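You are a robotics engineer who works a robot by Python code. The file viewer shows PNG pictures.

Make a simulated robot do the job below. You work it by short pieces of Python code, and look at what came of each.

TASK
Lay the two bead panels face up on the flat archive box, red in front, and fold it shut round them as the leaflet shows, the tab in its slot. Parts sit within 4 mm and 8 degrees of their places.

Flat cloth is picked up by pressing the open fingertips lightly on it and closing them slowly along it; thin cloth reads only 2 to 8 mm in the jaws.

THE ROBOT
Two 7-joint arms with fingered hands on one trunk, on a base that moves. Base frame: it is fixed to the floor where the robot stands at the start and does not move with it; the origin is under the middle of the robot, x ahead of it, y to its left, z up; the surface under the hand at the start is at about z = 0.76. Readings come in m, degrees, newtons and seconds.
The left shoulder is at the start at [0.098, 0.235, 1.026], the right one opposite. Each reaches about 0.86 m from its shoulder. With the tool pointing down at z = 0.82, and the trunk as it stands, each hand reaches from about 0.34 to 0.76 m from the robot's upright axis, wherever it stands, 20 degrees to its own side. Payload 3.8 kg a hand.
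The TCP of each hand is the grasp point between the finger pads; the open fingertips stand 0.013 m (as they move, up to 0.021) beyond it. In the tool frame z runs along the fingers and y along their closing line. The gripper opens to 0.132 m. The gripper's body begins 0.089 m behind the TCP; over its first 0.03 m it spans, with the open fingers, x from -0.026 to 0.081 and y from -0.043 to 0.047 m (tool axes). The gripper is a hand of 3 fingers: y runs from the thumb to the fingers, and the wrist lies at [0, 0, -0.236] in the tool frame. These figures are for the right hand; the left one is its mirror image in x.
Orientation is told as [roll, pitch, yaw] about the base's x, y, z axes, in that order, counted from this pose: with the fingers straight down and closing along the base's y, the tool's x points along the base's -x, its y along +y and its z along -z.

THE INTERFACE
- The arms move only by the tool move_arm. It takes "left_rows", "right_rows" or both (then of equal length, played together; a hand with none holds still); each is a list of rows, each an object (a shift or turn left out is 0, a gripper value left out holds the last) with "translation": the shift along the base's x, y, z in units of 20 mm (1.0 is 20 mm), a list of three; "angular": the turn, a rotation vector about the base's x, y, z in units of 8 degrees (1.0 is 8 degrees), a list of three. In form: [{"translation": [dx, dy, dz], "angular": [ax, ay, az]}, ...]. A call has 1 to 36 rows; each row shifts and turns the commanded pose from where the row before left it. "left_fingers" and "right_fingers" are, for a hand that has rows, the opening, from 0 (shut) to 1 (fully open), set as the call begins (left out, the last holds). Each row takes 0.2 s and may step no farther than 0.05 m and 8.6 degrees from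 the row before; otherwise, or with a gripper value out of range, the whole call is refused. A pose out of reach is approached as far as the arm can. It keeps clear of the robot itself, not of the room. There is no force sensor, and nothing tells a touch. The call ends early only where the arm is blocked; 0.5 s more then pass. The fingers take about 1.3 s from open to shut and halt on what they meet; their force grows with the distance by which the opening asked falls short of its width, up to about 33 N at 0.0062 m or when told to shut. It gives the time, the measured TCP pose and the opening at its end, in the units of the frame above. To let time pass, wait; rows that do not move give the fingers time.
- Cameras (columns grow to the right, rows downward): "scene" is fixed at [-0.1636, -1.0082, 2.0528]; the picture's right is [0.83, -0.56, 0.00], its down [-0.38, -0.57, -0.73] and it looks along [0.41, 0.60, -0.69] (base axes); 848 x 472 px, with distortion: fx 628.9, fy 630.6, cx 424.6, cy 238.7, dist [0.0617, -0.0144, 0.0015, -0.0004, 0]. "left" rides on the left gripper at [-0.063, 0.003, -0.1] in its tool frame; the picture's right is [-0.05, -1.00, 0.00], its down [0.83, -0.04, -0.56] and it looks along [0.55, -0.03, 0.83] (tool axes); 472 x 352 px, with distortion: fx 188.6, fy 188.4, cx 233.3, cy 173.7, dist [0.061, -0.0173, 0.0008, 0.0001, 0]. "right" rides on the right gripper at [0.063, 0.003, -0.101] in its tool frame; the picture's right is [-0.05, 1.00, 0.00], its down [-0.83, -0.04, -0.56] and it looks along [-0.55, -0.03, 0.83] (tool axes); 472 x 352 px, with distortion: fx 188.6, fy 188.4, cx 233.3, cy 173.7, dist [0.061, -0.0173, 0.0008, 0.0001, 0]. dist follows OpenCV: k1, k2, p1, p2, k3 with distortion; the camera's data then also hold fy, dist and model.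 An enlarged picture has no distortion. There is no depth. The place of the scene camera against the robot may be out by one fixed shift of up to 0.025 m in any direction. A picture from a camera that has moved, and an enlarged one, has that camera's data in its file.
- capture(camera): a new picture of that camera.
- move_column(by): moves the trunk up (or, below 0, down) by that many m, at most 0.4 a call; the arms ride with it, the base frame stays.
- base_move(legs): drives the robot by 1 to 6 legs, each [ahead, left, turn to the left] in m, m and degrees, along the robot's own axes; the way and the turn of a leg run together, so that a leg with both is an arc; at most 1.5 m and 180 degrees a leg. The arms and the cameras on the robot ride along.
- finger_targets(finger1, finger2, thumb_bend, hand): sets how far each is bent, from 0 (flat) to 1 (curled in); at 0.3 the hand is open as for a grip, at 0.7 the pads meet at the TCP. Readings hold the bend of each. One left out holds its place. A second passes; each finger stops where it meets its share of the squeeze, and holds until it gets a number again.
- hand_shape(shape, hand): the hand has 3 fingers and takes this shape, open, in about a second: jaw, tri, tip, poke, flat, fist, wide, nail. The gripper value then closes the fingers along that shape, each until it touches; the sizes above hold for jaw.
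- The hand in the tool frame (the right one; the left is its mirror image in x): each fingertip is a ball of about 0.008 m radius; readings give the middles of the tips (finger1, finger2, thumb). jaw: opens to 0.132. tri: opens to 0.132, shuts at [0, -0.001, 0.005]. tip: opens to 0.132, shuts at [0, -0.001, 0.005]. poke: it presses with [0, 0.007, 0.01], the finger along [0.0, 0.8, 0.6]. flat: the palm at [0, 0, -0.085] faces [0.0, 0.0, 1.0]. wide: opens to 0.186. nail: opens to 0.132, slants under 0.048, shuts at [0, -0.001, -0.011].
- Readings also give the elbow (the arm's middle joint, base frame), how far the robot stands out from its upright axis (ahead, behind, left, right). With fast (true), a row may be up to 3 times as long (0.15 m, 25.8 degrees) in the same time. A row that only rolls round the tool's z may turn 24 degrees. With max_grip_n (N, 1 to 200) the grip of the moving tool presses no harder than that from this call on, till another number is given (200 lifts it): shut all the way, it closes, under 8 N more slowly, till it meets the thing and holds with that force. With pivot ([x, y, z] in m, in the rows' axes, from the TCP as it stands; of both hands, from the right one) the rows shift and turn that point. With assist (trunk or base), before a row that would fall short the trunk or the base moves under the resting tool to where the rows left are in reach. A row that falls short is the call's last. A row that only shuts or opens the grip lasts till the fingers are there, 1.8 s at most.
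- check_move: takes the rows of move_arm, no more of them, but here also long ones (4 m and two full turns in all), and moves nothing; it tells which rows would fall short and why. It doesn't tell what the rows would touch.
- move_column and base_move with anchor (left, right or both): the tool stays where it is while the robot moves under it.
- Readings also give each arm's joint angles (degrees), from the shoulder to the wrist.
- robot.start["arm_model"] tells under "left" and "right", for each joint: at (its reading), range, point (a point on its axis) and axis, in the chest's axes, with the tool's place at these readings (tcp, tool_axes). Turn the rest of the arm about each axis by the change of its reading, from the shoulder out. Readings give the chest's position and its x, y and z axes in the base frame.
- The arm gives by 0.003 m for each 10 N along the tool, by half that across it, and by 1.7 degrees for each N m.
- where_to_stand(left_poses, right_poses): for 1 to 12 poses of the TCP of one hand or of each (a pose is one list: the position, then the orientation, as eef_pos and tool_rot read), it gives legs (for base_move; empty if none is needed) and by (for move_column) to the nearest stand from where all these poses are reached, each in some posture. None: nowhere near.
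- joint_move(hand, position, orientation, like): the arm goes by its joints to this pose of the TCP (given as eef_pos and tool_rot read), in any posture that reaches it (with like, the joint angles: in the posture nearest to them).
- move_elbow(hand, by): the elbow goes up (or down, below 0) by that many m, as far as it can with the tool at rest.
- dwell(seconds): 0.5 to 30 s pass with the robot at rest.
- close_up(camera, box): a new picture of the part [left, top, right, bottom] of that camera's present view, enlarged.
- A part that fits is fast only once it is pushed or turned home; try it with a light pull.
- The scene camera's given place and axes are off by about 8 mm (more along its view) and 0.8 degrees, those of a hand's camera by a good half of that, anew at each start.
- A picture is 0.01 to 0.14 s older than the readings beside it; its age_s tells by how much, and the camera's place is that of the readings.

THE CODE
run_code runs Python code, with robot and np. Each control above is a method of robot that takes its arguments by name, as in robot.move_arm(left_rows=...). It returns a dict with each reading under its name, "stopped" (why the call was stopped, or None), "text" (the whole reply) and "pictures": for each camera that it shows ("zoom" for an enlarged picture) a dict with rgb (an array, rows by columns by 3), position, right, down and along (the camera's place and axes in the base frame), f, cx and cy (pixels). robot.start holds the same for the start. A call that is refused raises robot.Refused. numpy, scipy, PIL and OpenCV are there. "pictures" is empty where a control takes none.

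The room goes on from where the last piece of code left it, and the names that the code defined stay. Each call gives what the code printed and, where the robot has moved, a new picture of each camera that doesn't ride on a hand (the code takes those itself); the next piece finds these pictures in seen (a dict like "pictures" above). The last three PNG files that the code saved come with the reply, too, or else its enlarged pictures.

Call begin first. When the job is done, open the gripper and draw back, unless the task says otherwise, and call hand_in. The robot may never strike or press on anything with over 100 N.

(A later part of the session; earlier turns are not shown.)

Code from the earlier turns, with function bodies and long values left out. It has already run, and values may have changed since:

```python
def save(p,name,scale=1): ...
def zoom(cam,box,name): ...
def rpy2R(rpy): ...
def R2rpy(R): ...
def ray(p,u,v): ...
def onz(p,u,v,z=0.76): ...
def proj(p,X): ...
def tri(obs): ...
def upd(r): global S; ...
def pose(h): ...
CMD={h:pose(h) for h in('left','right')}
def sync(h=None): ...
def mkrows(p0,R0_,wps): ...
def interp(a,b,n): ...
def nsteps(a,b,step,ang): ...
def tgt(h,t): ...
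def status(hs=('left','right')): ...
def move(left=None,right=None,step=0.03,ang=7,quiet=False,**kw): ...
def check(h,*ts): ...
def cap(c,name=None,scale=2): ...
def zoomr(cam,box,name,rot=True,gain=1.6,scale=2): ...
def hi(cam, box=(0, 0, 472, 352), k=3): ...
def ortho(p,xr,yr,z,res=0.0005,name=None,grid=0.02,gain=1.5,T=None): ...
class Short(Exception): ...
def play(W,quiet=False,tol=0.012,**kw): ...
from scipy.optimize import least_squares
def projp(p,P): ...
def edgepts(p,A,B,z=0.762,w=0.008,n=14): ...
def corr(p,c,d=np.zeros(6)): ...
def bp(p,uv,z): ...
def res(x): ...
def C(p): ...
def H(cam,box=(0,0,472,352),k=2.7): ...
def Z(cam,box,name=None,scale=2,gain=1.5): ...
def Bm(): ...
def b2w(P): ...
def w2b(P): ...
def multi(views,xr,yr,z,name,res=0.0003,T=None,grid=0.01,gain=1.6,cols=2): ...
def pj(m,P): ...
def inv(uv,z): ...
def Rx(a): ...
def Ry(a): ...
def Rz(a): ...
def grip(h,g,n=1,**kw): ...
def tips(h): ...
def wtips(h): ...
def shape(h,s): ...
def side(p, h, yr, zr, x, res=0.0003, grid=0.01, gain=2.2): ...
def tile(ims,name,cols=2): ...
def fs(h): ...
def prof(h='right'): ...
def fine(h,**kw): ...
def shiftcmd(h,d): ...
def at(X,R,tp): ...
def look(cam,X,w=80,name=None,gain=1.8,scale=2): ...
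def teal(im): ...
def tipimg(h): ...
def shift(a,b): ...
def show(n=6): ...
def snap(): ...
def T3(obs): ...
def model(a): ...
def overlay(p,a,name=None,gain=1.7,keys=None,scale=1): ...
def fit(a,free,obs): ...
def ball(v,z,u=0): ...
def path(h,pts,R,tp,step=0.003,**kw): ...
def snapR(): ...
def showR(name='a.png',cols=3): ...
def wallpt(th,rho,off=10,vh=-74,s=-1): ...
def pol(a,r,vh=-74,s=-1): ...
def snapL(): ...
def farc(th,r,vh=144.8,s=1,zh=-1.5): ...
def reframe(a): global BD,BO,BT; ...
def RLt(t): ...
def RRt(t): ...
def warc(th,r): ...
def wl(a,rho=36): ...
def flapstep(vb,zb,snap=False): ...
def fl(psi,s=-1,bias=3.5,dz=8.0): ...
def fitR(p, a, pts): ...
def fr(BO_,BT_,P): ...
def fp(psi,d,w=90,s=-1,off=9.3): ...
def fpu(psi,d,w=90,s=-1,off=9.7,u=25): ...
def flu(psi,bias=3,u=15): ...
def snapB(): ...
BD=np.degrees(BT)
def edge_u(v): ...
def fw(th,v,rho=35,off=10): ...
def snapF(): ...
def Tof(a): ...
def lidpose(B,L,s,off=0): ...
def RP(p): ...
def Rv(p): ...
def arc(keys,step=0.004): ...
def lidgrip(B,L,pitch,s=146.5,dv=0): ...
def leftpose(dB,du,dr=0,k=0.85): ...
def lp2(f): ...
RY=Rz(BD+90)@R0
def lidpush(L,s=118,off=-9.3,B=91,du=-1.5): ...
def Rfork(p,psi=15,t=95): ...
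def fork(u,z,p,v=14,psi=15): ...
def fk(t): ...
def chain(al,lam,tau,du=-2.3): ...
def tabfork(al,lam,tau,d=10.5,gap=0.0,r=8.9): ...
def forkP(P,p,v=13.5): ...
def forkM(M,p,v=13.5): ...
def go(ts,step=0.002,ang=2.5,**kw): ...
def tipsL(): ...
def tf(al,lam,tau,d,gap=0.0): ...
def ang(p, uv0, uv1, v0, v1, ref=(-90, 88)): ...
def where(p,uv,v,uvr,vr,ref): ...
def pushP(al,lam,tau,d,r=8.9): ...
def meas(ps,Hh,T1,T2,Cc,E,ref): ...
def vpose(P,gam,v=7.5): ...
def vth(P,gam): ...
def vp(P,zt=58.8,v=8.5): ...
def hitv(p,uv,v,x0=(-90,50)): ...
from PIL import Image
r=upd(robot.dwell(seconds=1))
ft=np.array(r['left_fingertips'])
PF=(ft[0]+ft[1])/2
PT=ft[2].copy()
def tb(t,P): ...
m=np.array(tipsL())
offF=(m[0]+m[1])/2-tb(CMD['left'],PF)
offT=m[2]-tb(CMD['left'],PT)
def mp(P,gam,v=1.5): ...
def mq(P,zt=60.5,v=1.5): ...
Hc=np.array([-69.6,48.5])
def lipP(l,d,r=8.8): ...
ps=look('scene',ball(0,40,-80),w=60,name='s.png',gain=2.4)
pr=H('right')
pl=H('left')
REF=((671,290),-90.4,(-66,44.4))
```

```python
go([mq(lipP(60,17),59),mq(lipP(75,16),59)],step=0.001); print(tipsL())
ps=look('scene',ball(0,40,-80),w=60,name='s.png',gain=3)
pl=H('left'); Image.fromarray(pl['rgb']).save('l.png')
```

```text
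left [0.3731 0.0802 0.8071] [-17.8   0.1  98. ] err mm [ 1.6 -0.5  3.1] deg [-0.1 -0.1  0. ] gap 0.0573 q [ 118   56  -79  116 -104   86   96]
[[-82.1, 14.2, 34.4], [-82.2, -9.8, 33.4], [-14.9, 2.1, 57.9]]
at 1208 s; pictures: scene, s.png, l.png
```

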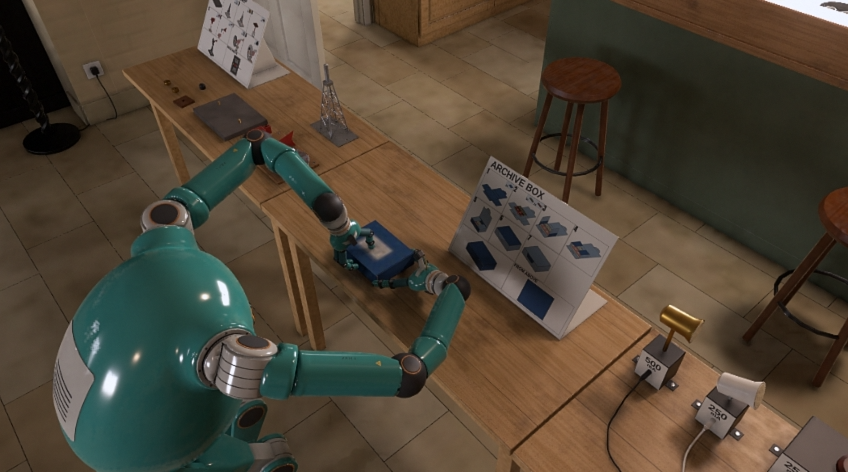

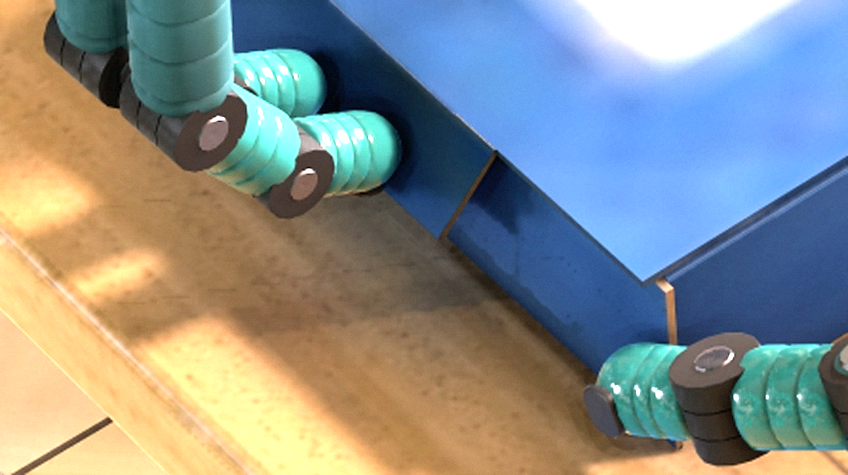

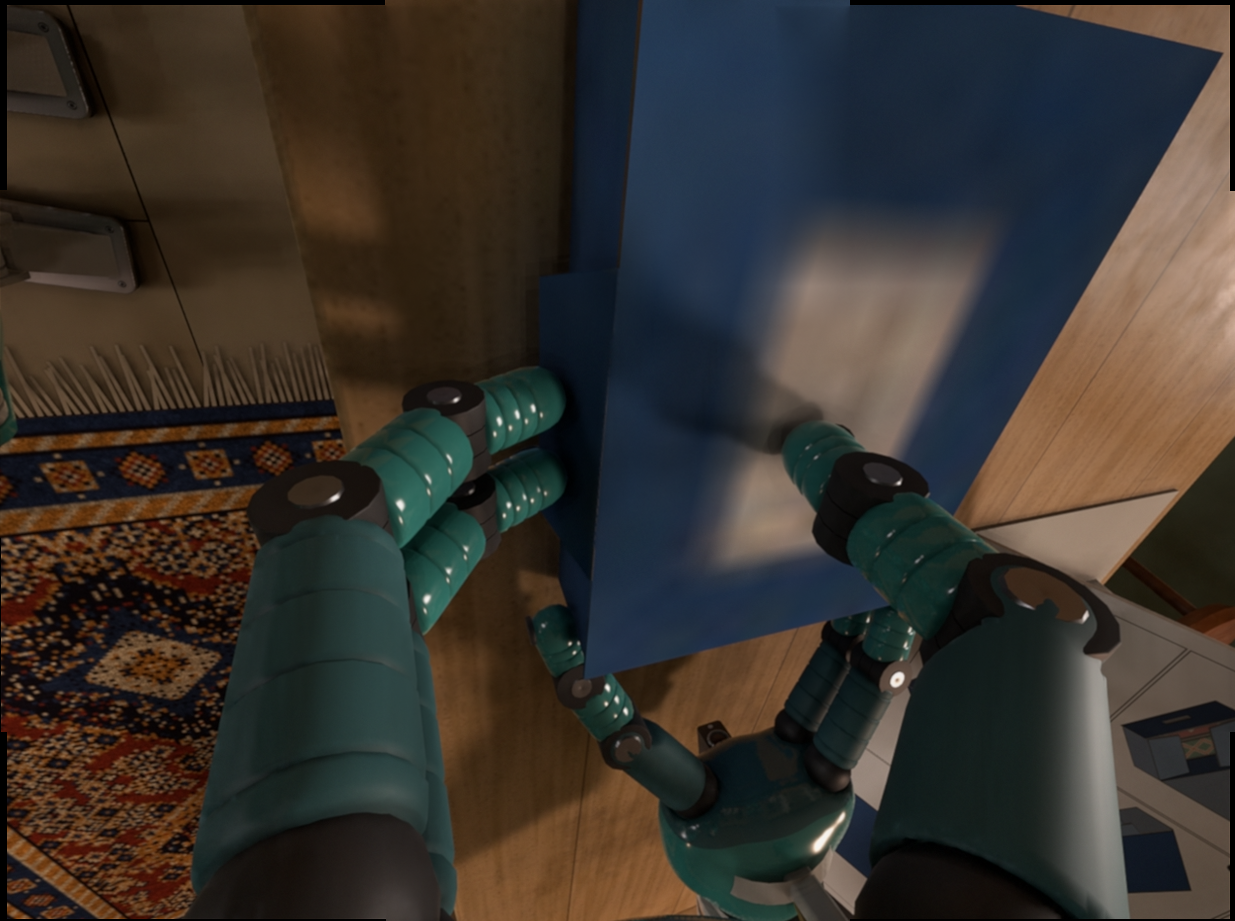

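```python
REF=((672,290),-90.4,(-66,44.4))
print(ang(ps,(495,152),(442,238),-41.5,-33.5,ref=(-69.6,46.5)), where(ps,(495,152),-41.5,*REF), where(ps,(442,238),-33.5,*REF))
go([mq((-80,33),59),mq((-78,32.5),59)],step=0.001); print(tipsL())
ps=look('scene',ball(0,40,-80),w=60,name='s.png',gain=3)
pl=H('left'); Image.fromarray(pl['rgb']).save('l.png')
pr=H('right'); Image.fromarray(pr['rgb']).save('r.png')
```

```text
(np.float64(251.0), np.float64(26.0)) [-69.5  46. ] [-77.9  21.4]
left [0.3762 0.0809 0.8041] [-19.9   0.1  98.4] err mm [ 1.1 -0.3  2. ] deg [-0.1  0.2  0.4] gap 0.057 q [ 118   56  -79  117 -106   87   98]
[[-78.6, 14.3, 30.6], [-78.0, -9.6, 31.3], [-12.1, 2.6, 56.6]]
at 1209 s; pictures: scene, s.png, l.png, r.png
```

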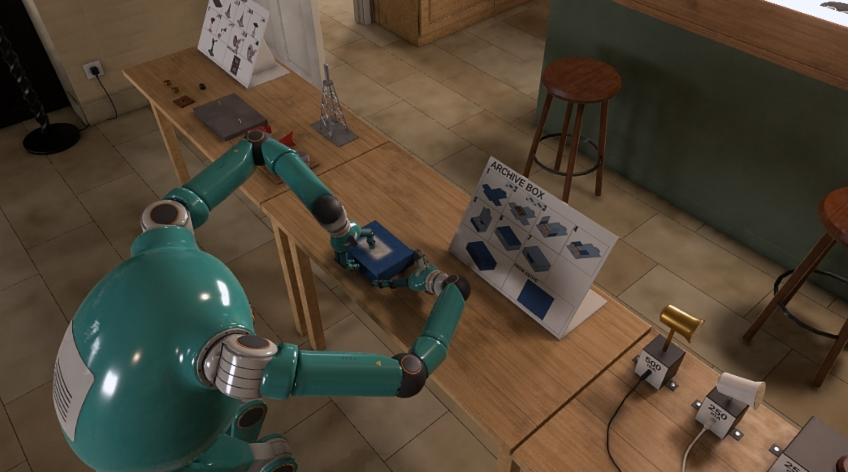

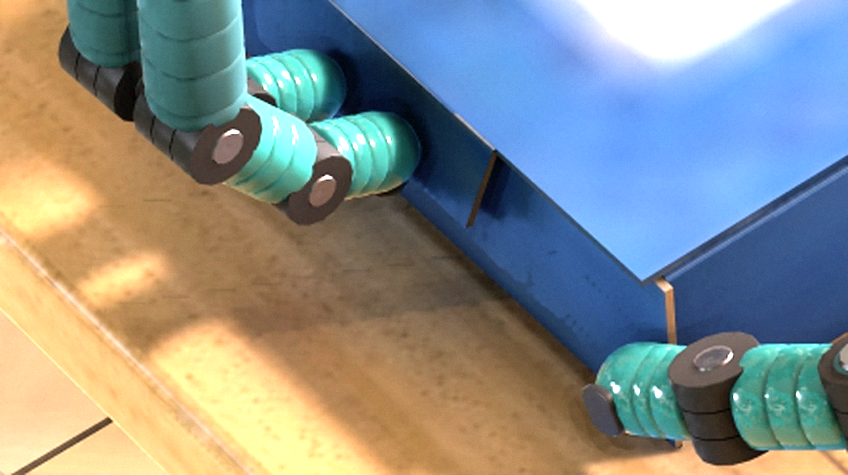

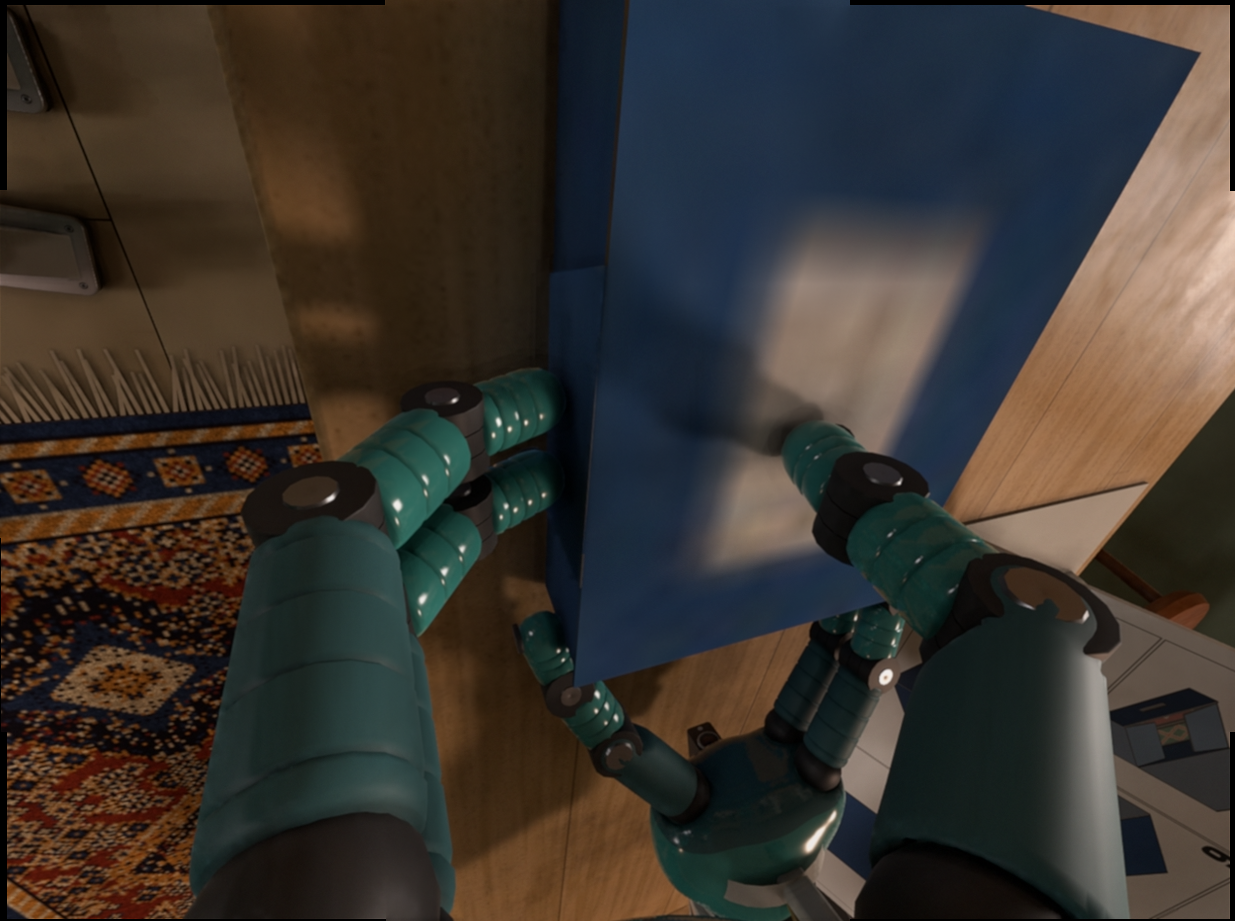

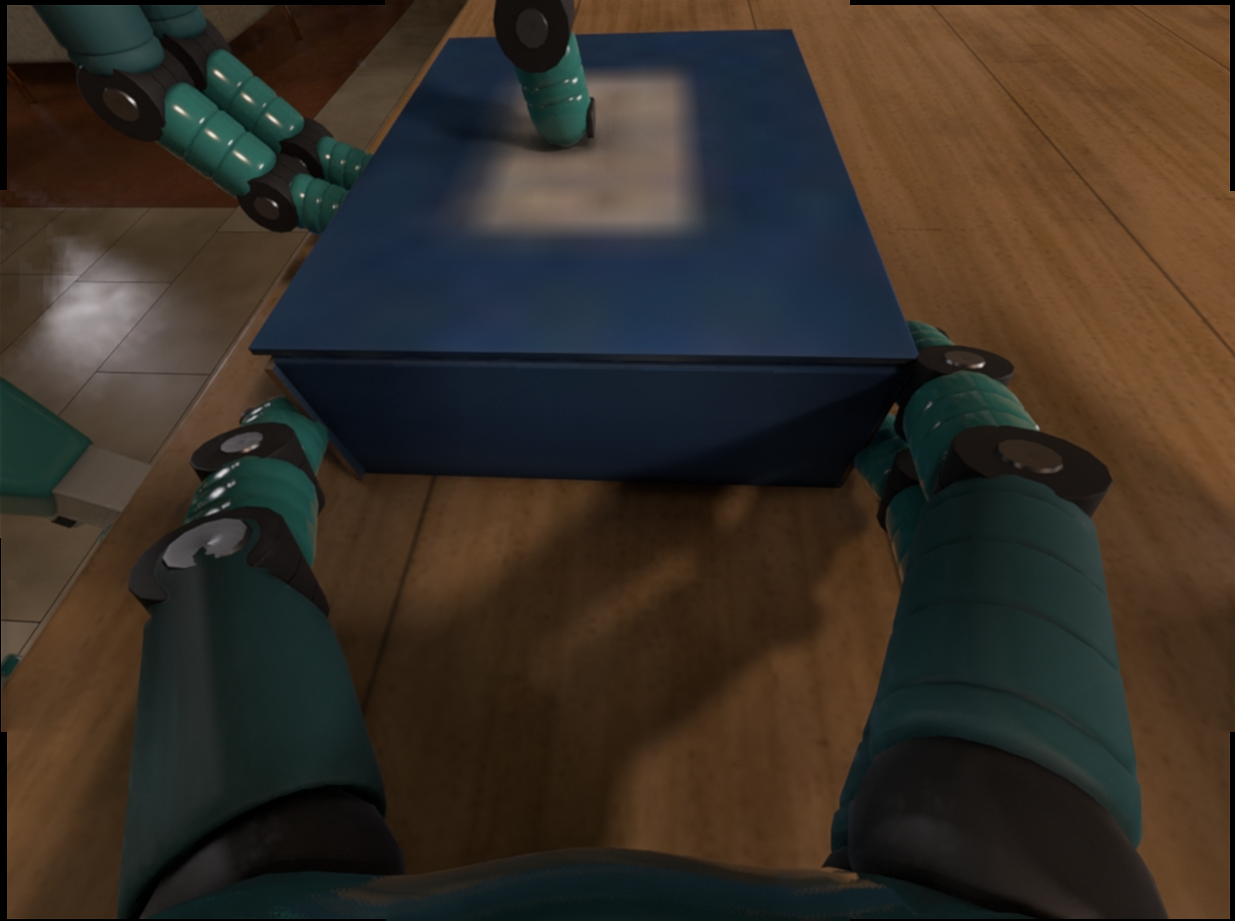

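```python
REF=((672,290),-90.4,(-66,44.4))
print(ang(ps,(495,152),(469,226),-41.5,-33.5,ref=(-69.6,46.5)), where(ps,(495,152),-41.5,*REF), where(ps,(469,226),-33.5,*REF))
go([mq((-75.5,32),59)],step=0.0007); print(tipsL())
r=upd(robot.dwell(seconds=2)); print(tipsL())
ps=look('scene',ball(0,40,-80),w=60,name='s.png',gain=3)
pr=H('right'); Image.fromarray(pr['rgb']).save('r.png')
```

```text
(np.float64(265.7), np.float64(26.0)) [-69.5  46. ] [-71.4  20.1]
left [0.3787 0.0807 0.8043] [-20.5   0.   98.3] err mm [ 1.2 -0.9  2.6] deg [-0.   0.1  0.3] gap 0.057 q [ 118   56  -79  117 -107   87   98]
[[-76.0, 13.8, 30.6], [-76.8, -9.9, 30.6], [-9.8, 2.0, 57.2]]
[[-77.1, 14.5, 30.8], [-77.1, -9.3, 30.9], [-10.1, 2.5, 57.5]]
at 1212 s; pictures: scene, s.png, r.png
```

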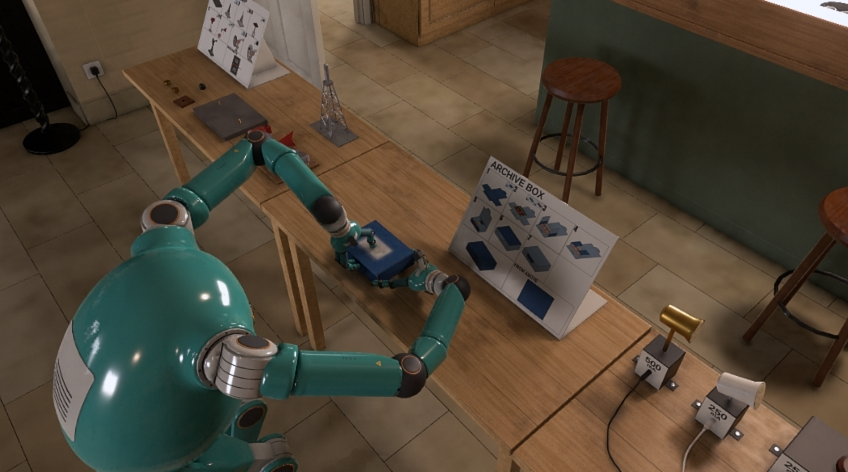

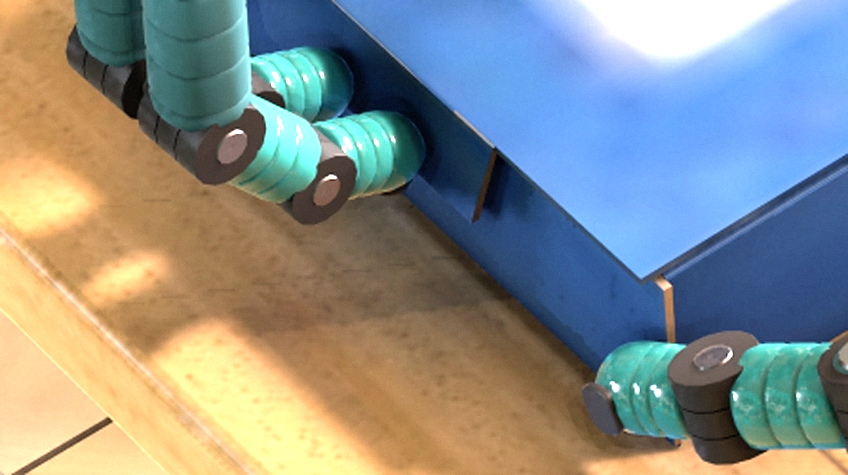

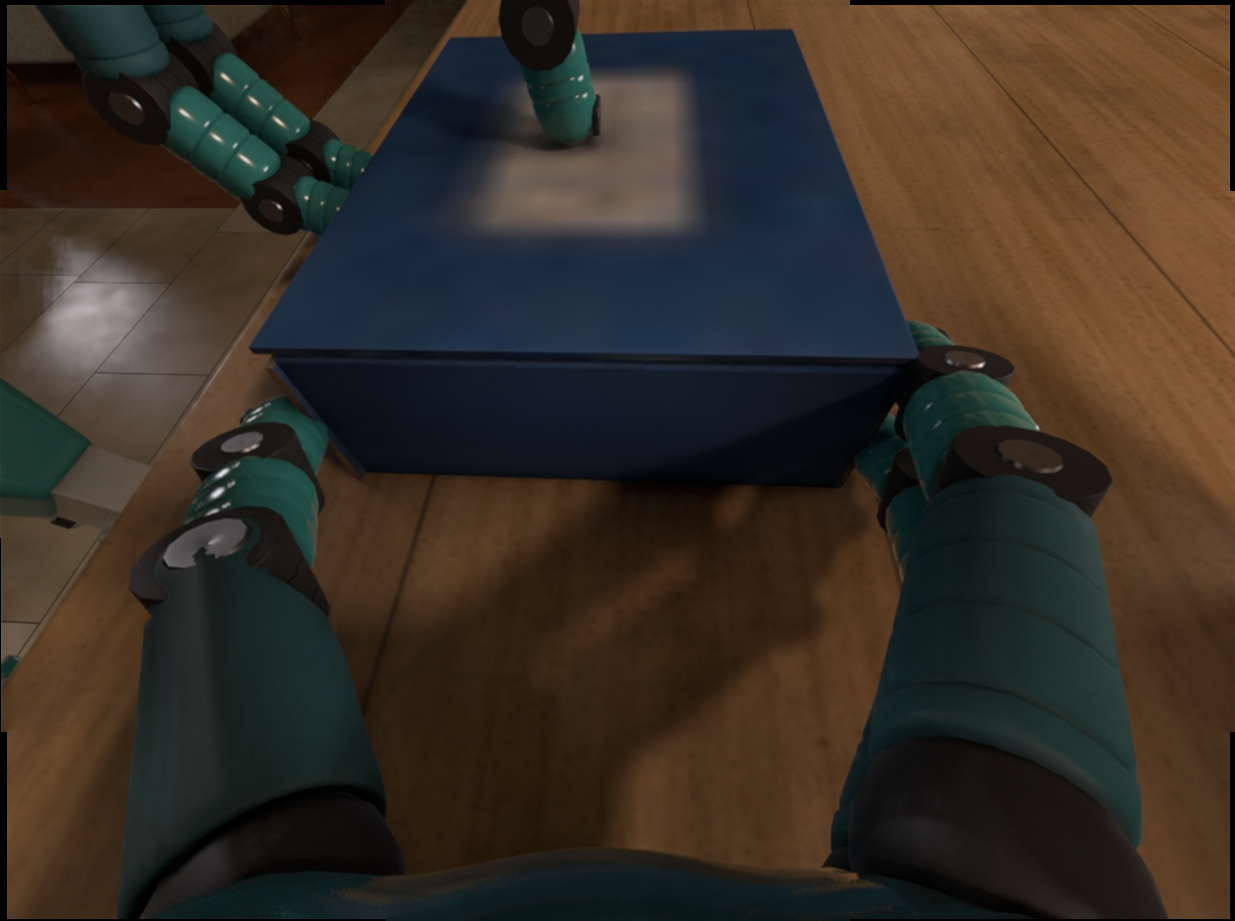

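```python
REF=((671,288),-90.4,(-66,44.4))
print(ang(ps,(495,149),(475,221),-41.5,-33.5,ref=(-69.6,46.5)), where(ps,(495,149),-41.5,*REF), where(ps,(475,221),-33.5,*REF))
go([mq((-73.8,31.5),59)],step=0.0006); print(tipsL())
r=upd(robot.dwell(seconds=2)); print(tipsL(), r['left_bend'], r['right_bend'])
ps=look('scene',ball(0,40,-80),w=60,name='s.png',gain=3)
pr=H('right'); Image.fromarray(pr['rgb']).save('r.png')
```

```text
(np.float64(268.9), np.float64(26.4)) [-69.2  46.1] [-69.7  19.7]
left [0.3798 0.0803 0.8041] [-20.5   0.   98.3] err mm [ 0.7 -1.5  2.7] deg [-0.1  0.5  0.3] gap 0.0576 q [ 118   56  -79  117 -107   87   97]
[[-75.7, 13.4, 30.3], [-76.7, -11.3, 30.5], [-8.8, 1.4, 57.0]]
[[-74.9, 15.1, 29.7], [-76.0, -9.6, 30.0], [-8.3, 3.0, 57.0]] [0.6, 0.59, 0.48] [0.32, 0.34, 0.3]
at 1215 s; pictures: scene, s.png, r.png
```

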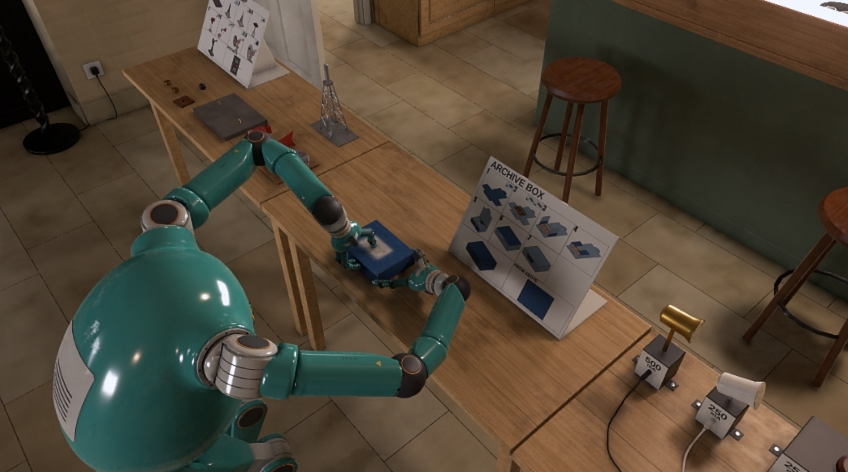

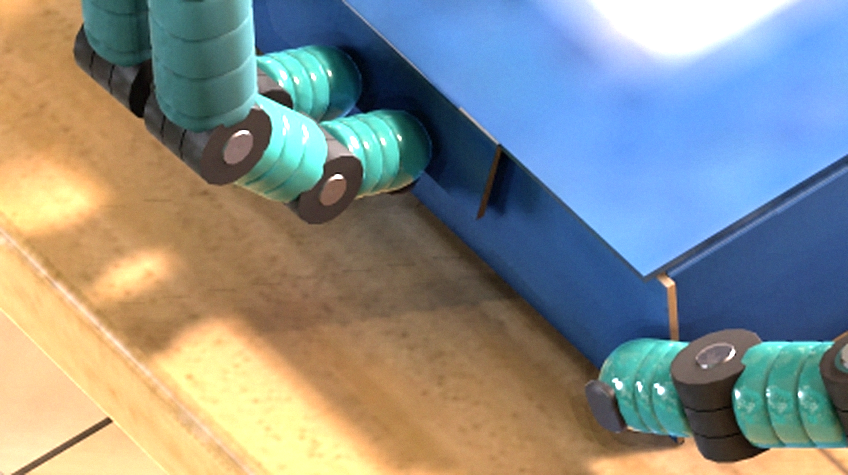

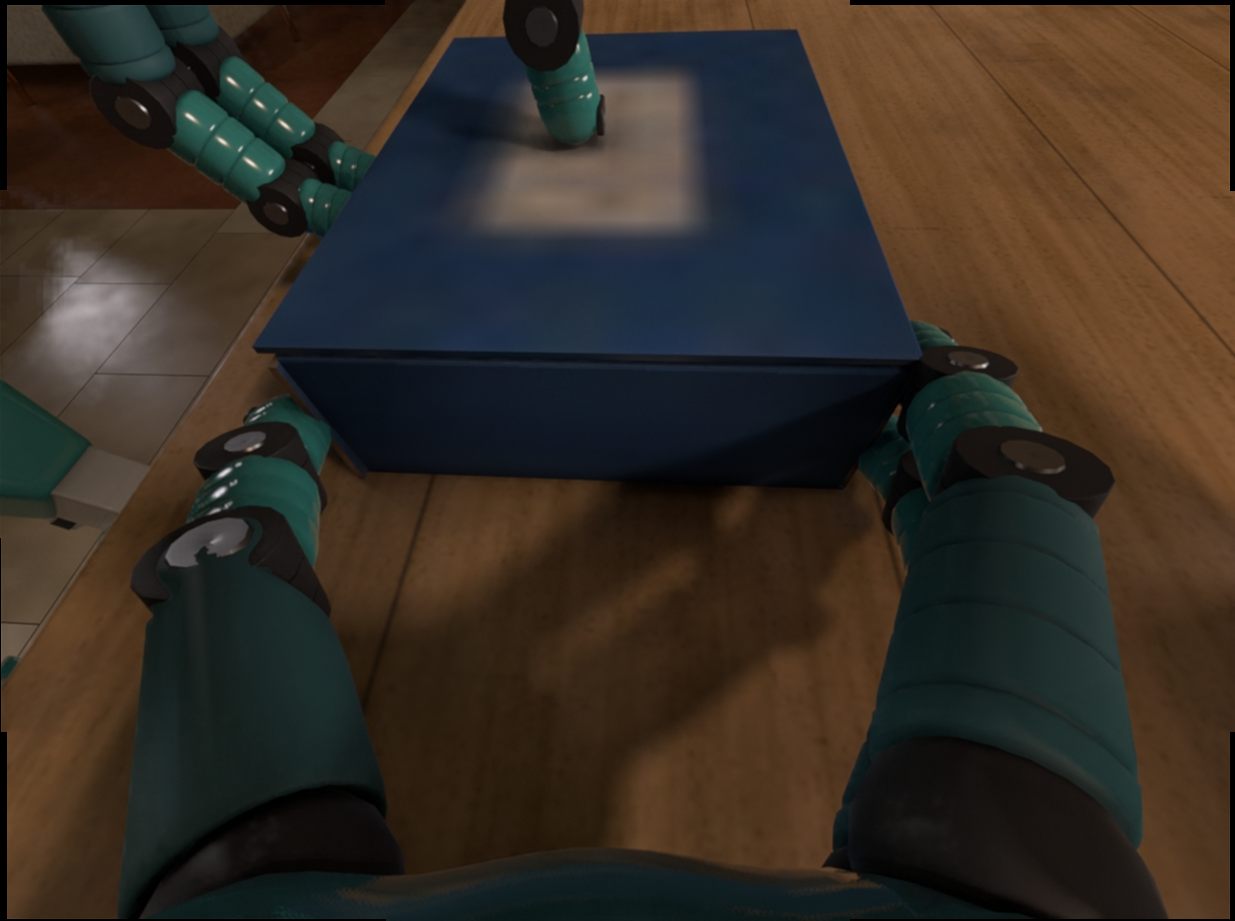

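```python
r=upd(robot.dwell(seconds=25)); print(tipsL(), r['left_bend'], r['right_bend'])
ps0=look('scene',ball(0,40,-80),w=60,name='s0.png',gain=3)
go([mq((-77,31.5),59),mq((-80,32),59),mq((-84,32),59),mq((-90,32),59)],step=0.001); print(tipsL())
r=upd(robot.dwell(seconds=3))
ps=look('scene',ball(0,40,-80),w=60,name='s.png',gain=3)
pl=H('left'); Image.fromarray(pl['rgb']).save('l.png')
```

```text
[[-75.1, 15.3, 29.5], [-76.2, -9.4, 29.7], [-8.4, 3.1, 56.7]] [0.6, 0.59, 0.48] [0.32, 0.34, 0.3]
left [0.3643 0.0802 0.8021] [-20.3  -0.1  98.2] err mm [1.2 0.7 0.4] deg [0.1 0.3 0.2] gap 0.0583 q [ 118   56  -79  120 -107   88  100]
[[-91.1, 15.5, 28.4], [-89.9, -8.4, 29.1], [-22.5, 2.9, 55.6]]
at 1247 s; pictures: scene, s0.png, s.png, l.png
```

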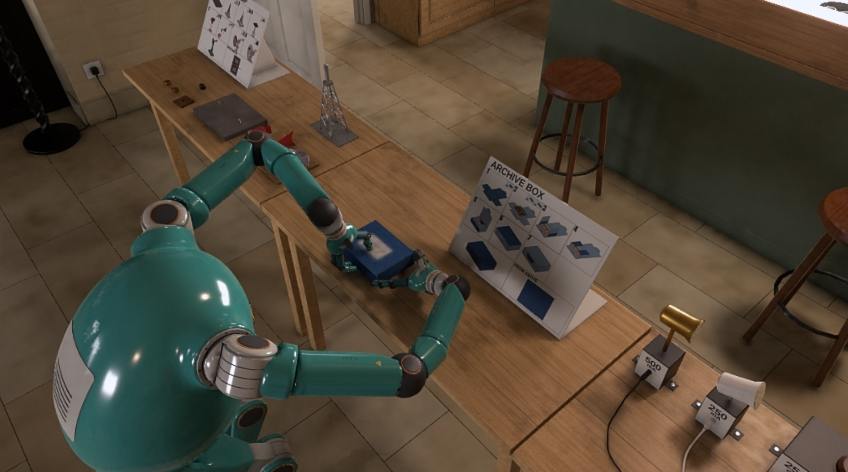

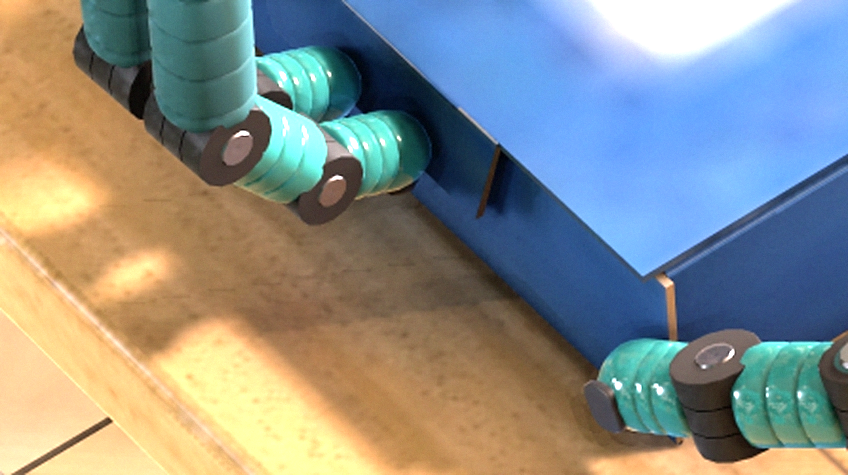

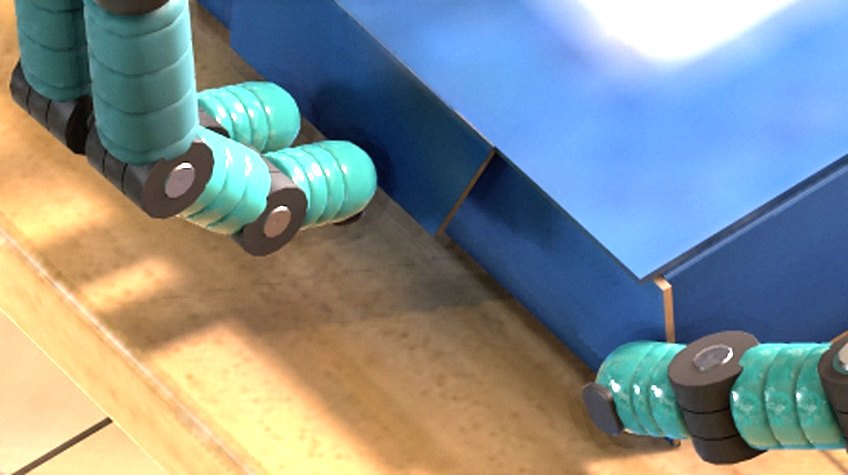

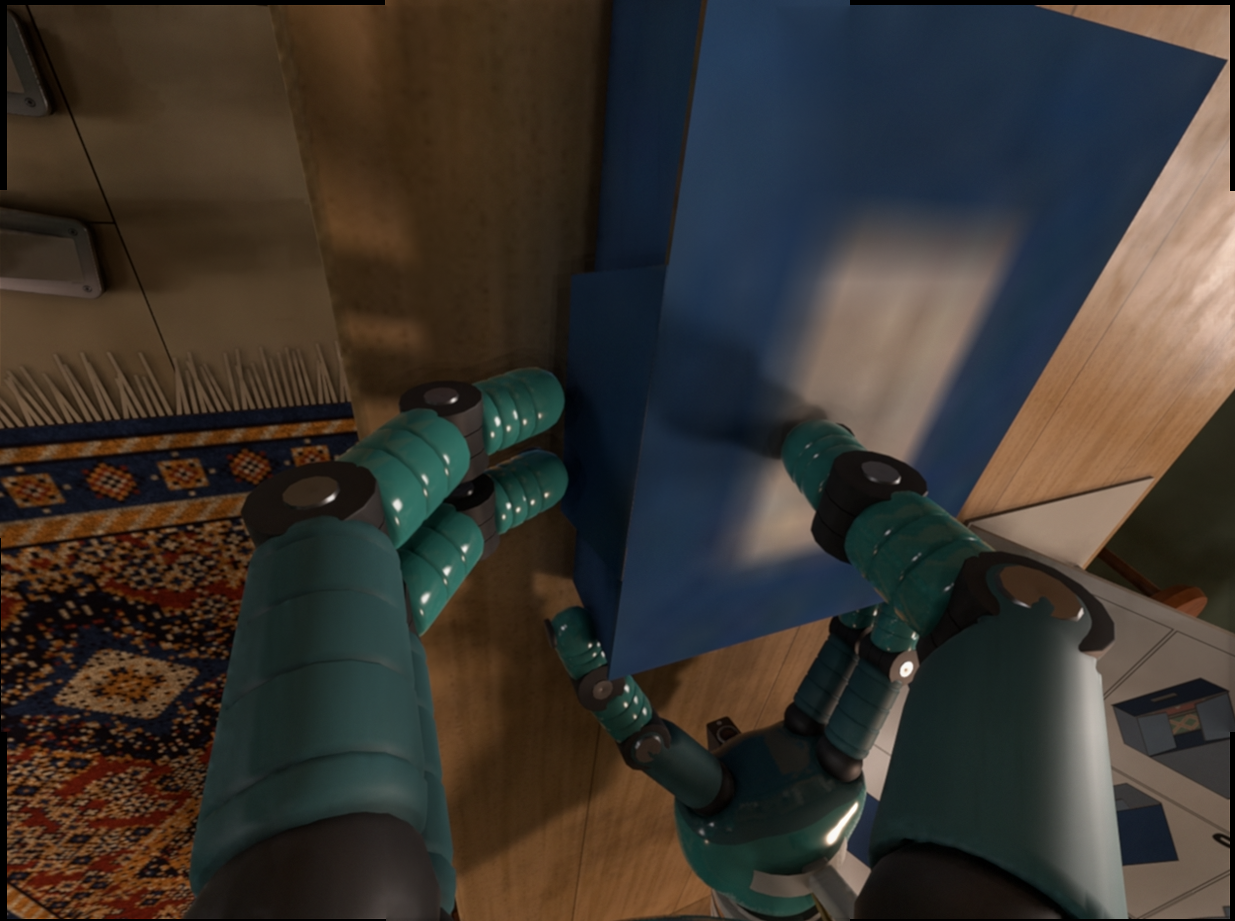

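```python
go([mq((-92,33),60.5)],step=0.001); print(tipsL())
r=upd(robot.finger_targets(finger1=0.48,finger2=0.48,hand='left')); r=upd(robot.dwell(seconds=2)); print(tipsL())
def Ru(a): return Rz(BD)@Rx(a)@Rz(-BD)
t0=CMD['left']; X0=t0[0]+t0[1]@PT; 
def tp(dv=0,roll=0,pit=0,du=0,dz=0): return at(X0+Rz(BD)@np.array([du,dv,dz])/1000,Ru(roll)@Rv(pit)@t0[1],PT)
for a in [(-30,20,0),(-30,20,-5),(-30,-20,0)]:
    t=tp(*a); print(a,tb(t,np.array([-0.063,0.003,-0.1])).round(0),[tb(t,x).round(0) for x in tips('left')])
print((w2b(pose('right')[0]+pose('right')[1]@np.array([0.063,0.003,-0.101]))*1000-[0,0,760.2]).round(0),(w2b(wtips('right'))*1000-[0,0,760.2]).round(0))
```

```text
left [0.3628 0.0791 0.8058] [-20.7   0.4  98.1] err mm [ 1.7 -0.2  2.9] deg [-0.4  0.2  0.1] gap 0.0581 q [ 118   56  -79  120 -108   88  100]
[[-92.6, 14.5, 31.9], [-91.5, -9.4, 32.8], [-25.3, 2.4, 57.8]]
[[-110.3, 14.1, 25.2], [-109.7, -10.0, 24.6], [-24.6, 2.5, 58.6]]
(-30, 20, 0) [-111.    5.  152.] [array([-112.,   -4.,   28.]), array([-111.,  -27.,   19.]), array([-26., -27.,  56.])]
(-30, 20, -5) [-104.    3.  158.] [array([-115.,   -7.,   35.]), array([-114.,  -29.,   26.]), array([-26., -27.,  56.])]
(-30, -20, 0) [-111.   59.  109.] [array([-112.,  -27.,   20.]), array([-111.,  -50.,   28.]), array([-26., -27.,  56.])]
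[   7. -156.  120.] [[ 71. -72.  34.]
 [ 71. -83.  11.]
 [-76. -87.  23.]]
at 1251 s; pictures: scene
```

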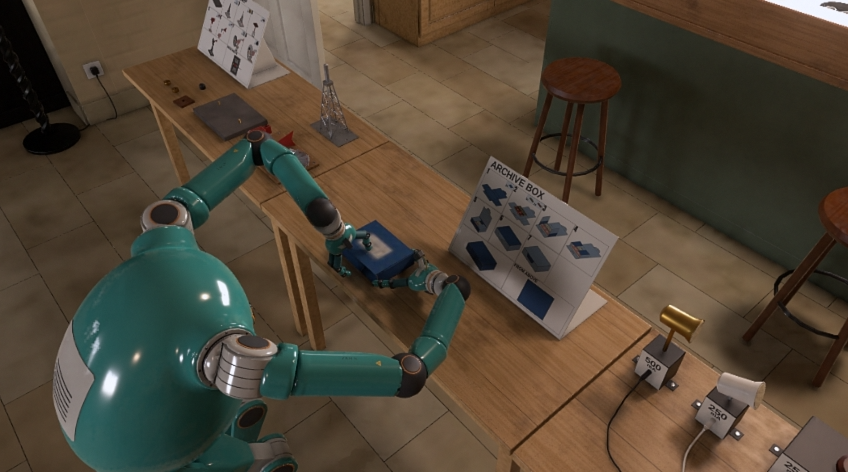

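```python
go([tp(0,0,-5,dz=0.5),tp(20,-10,-5,dz=0.5),tp(45,-25,-5,dz=0.5)],step=0.004); print(tipsL())
pl=H('left'); Image.fromarray(pl['rgb']).save('l.png')
pz=look('left',ball(24,25,-72),w=100,name='z.png',gain=4)
ps=look('scene',ball(0,40,-80),w=60,name='s.png',gain=3)
```

```text
left [0.3565 0.1206 0.811 ] [-16.   25.   98.2] err mm [2.1 0.9 2.8] deg [ 0.  -0.   0.2] gap 0.0773 q [ 103   80  -70  129 -103   58   90]
[[-112.4, 48.0, 30.4], [-111.8, 25.8, 39.8], [-25.3, 48.3, 58.5]]
at 1255 s; pictures: scene, l.png, z.png, s.png
```

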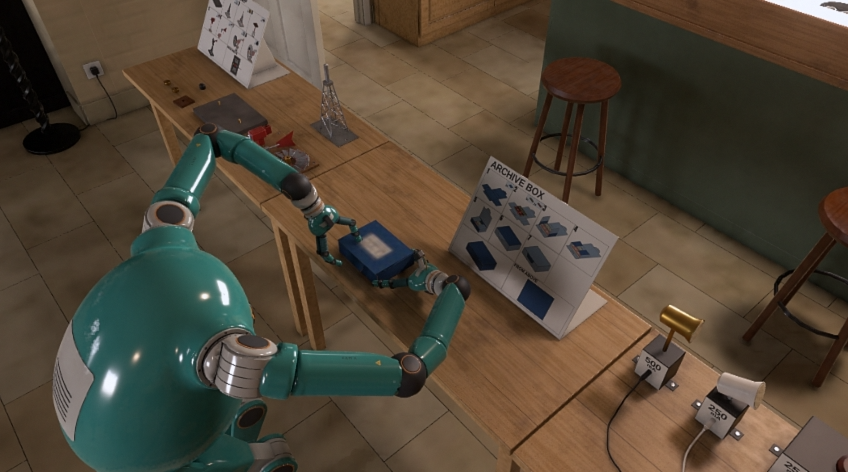

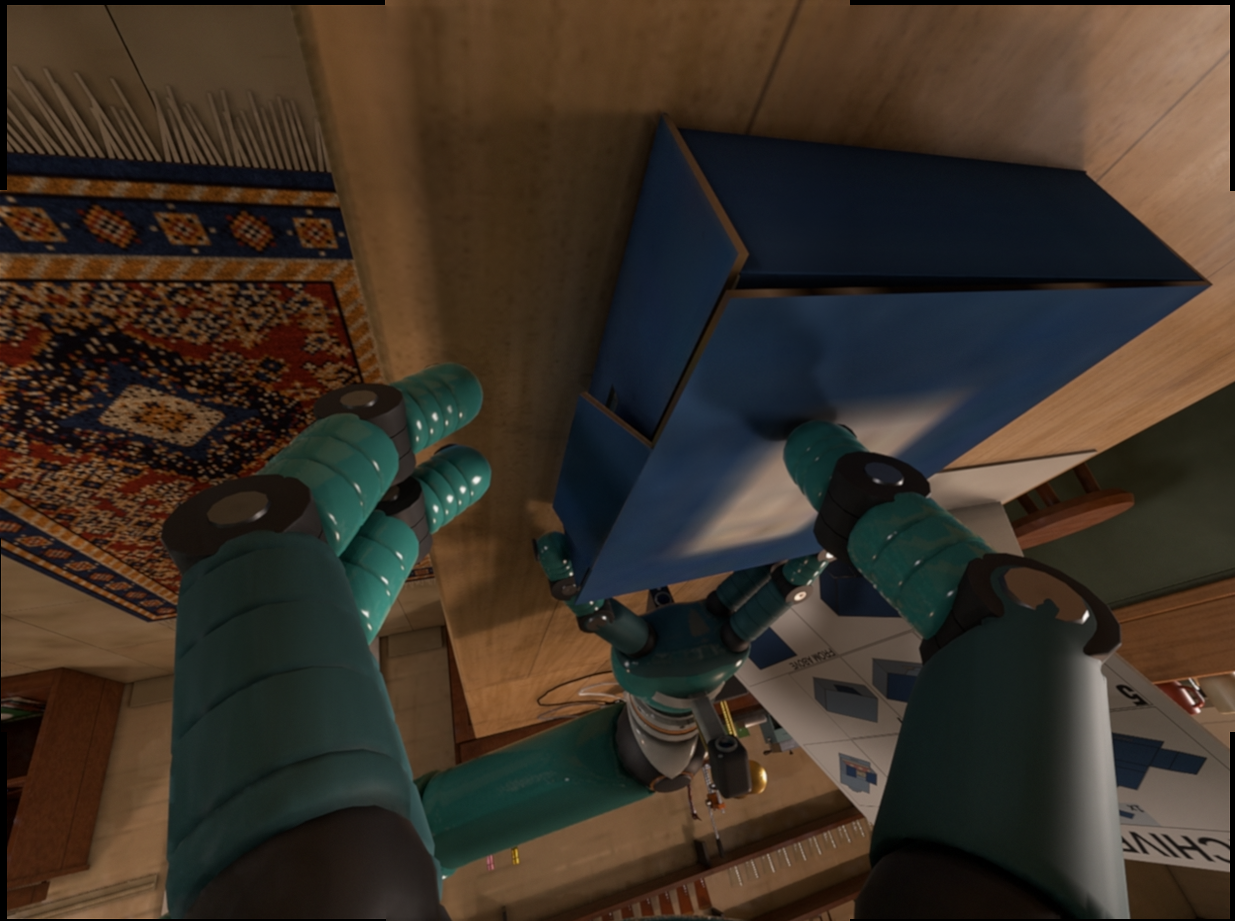

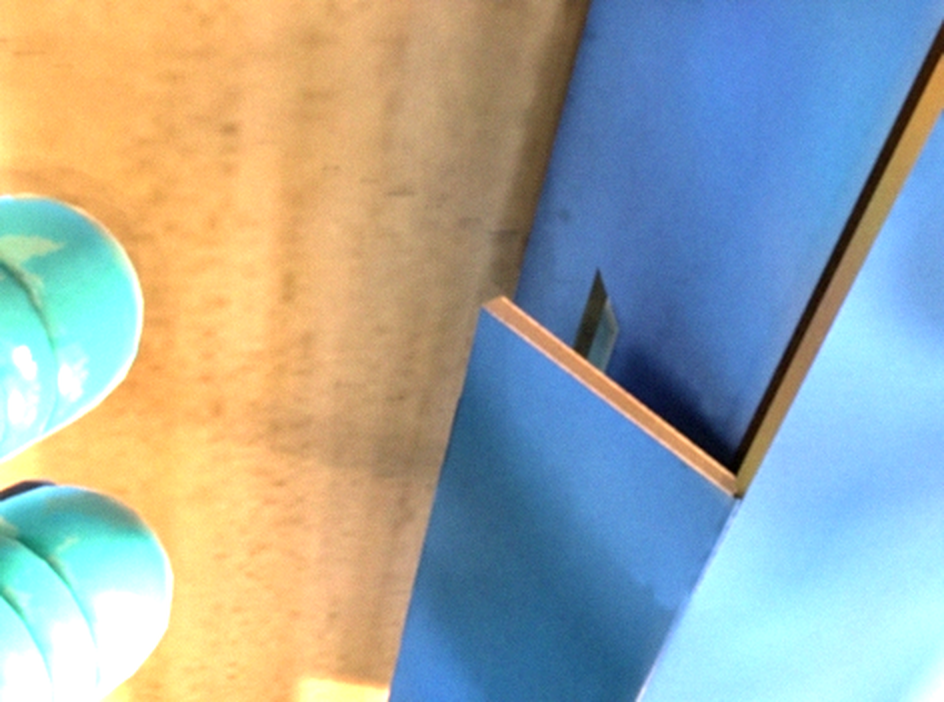

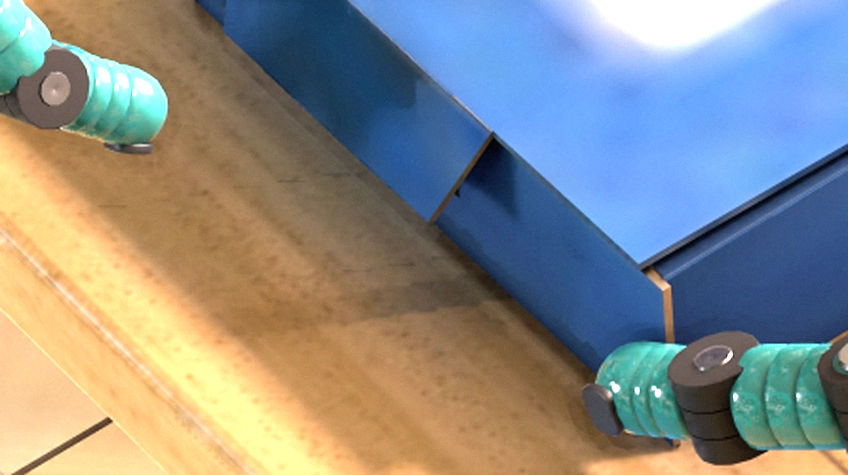

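```python
for a in [(55,-35,-20),(55,-40,-18)]:
    t=tp(*a); print(a,tb(t,np.array([-0.063,0.003,-0.1])).round(0),[tb(t,x).round(0) for x in tips('left')])
go([tp(55,-38,-20,dz=0)],step=0.004); print(tipsL())
pl=H('left'); Image.fromarray(pl['rgb']).save('l.png')
pz=look('left',ball(24,28,-72),w=80,name='z.png',gain=4)
```

```text
(55, -35, -20) [-79. 168. 104.] [array([-118.,   66.,   47.]), array([-118.,   46.,   60.]), array([-28.,  57.,  55.])]
(55, -40, -18) [-83. 171.  93.] [array([-118.,   63.,   44.]), array([-118.,   44.,   58.]), array([-28.,  57.,  55.])]
left [0.3533 0.1355 0.8205] [-1.  38.2 98.2] err mm [2.  0.4 2. ] deg [-0.2 -0.   0.2] gap 0.0765 q [ 95  86 -64 117 -69  50  56]
[[-116.5, 65.3, 48.3], [-116.2, 45.8, 62.5], [-25.7, 57.6, 57.3]]
at 1257 s; pictures: scene, l.png, z.png
```

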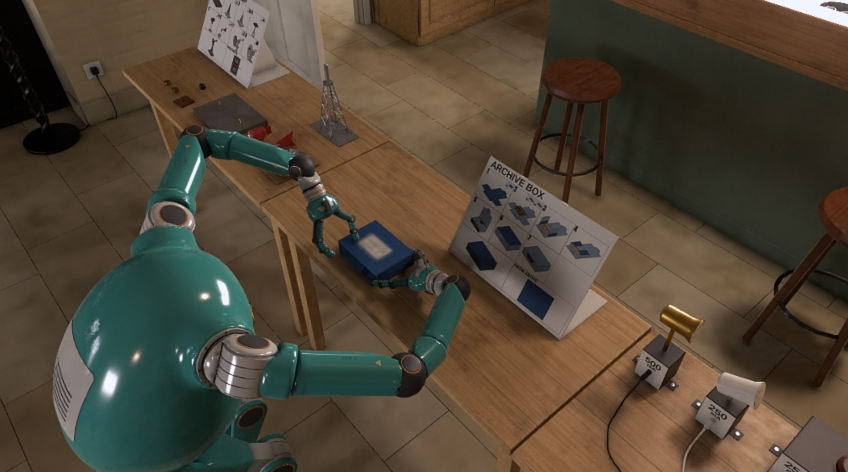

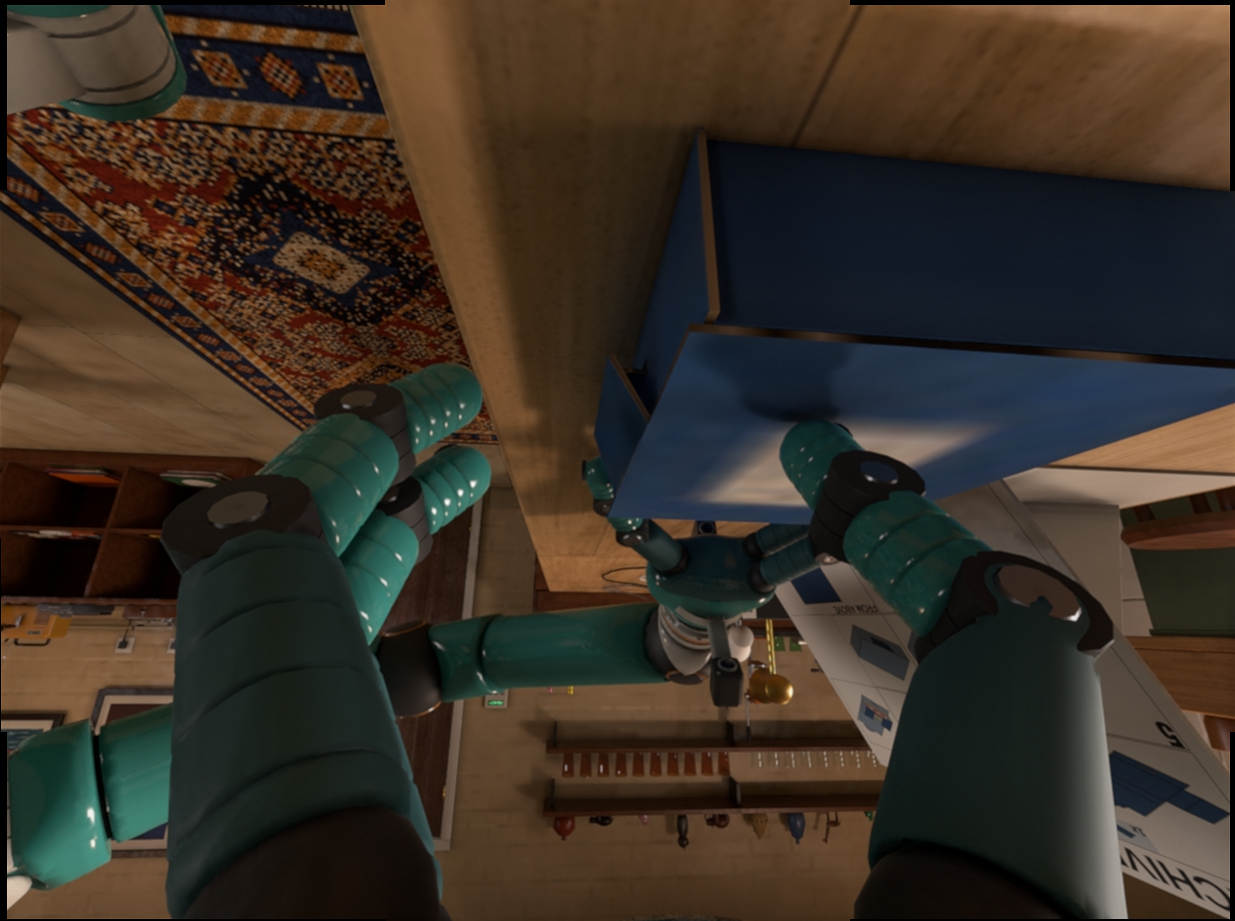

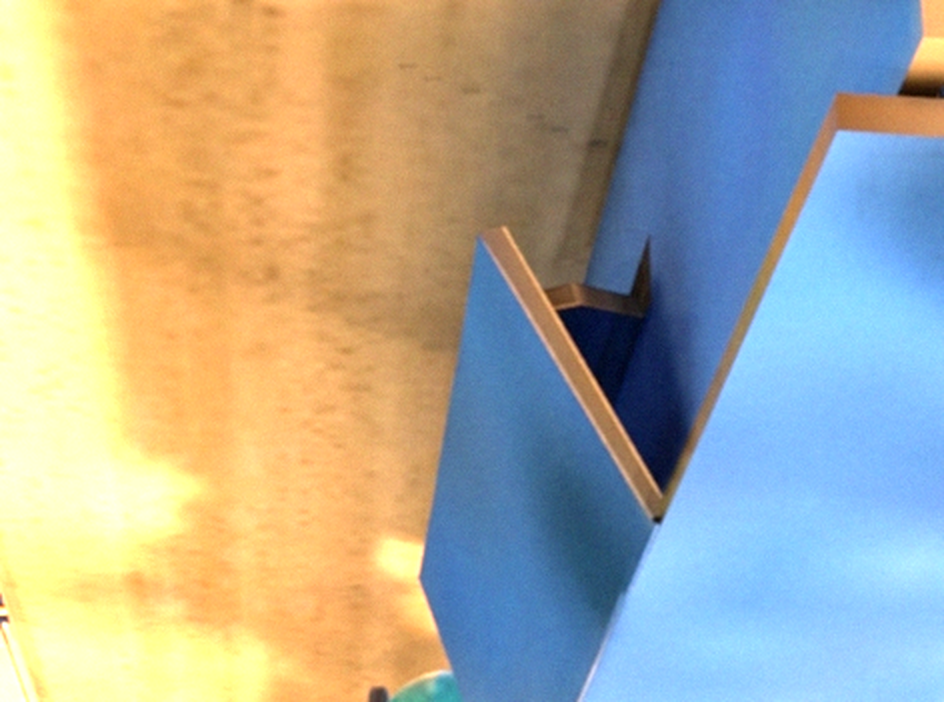

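```python
p1=Z('scene',[455,200,565,290],'a.png',2,1.4)
p2=Z('scene',[460,228,516,284],'b.png',2,1.8)
p3=Z('scene',[510,236,566,292],'c.png',2,1.8)
```

```text
at 1257 s; pictures: a.png, b.png, c.png
```

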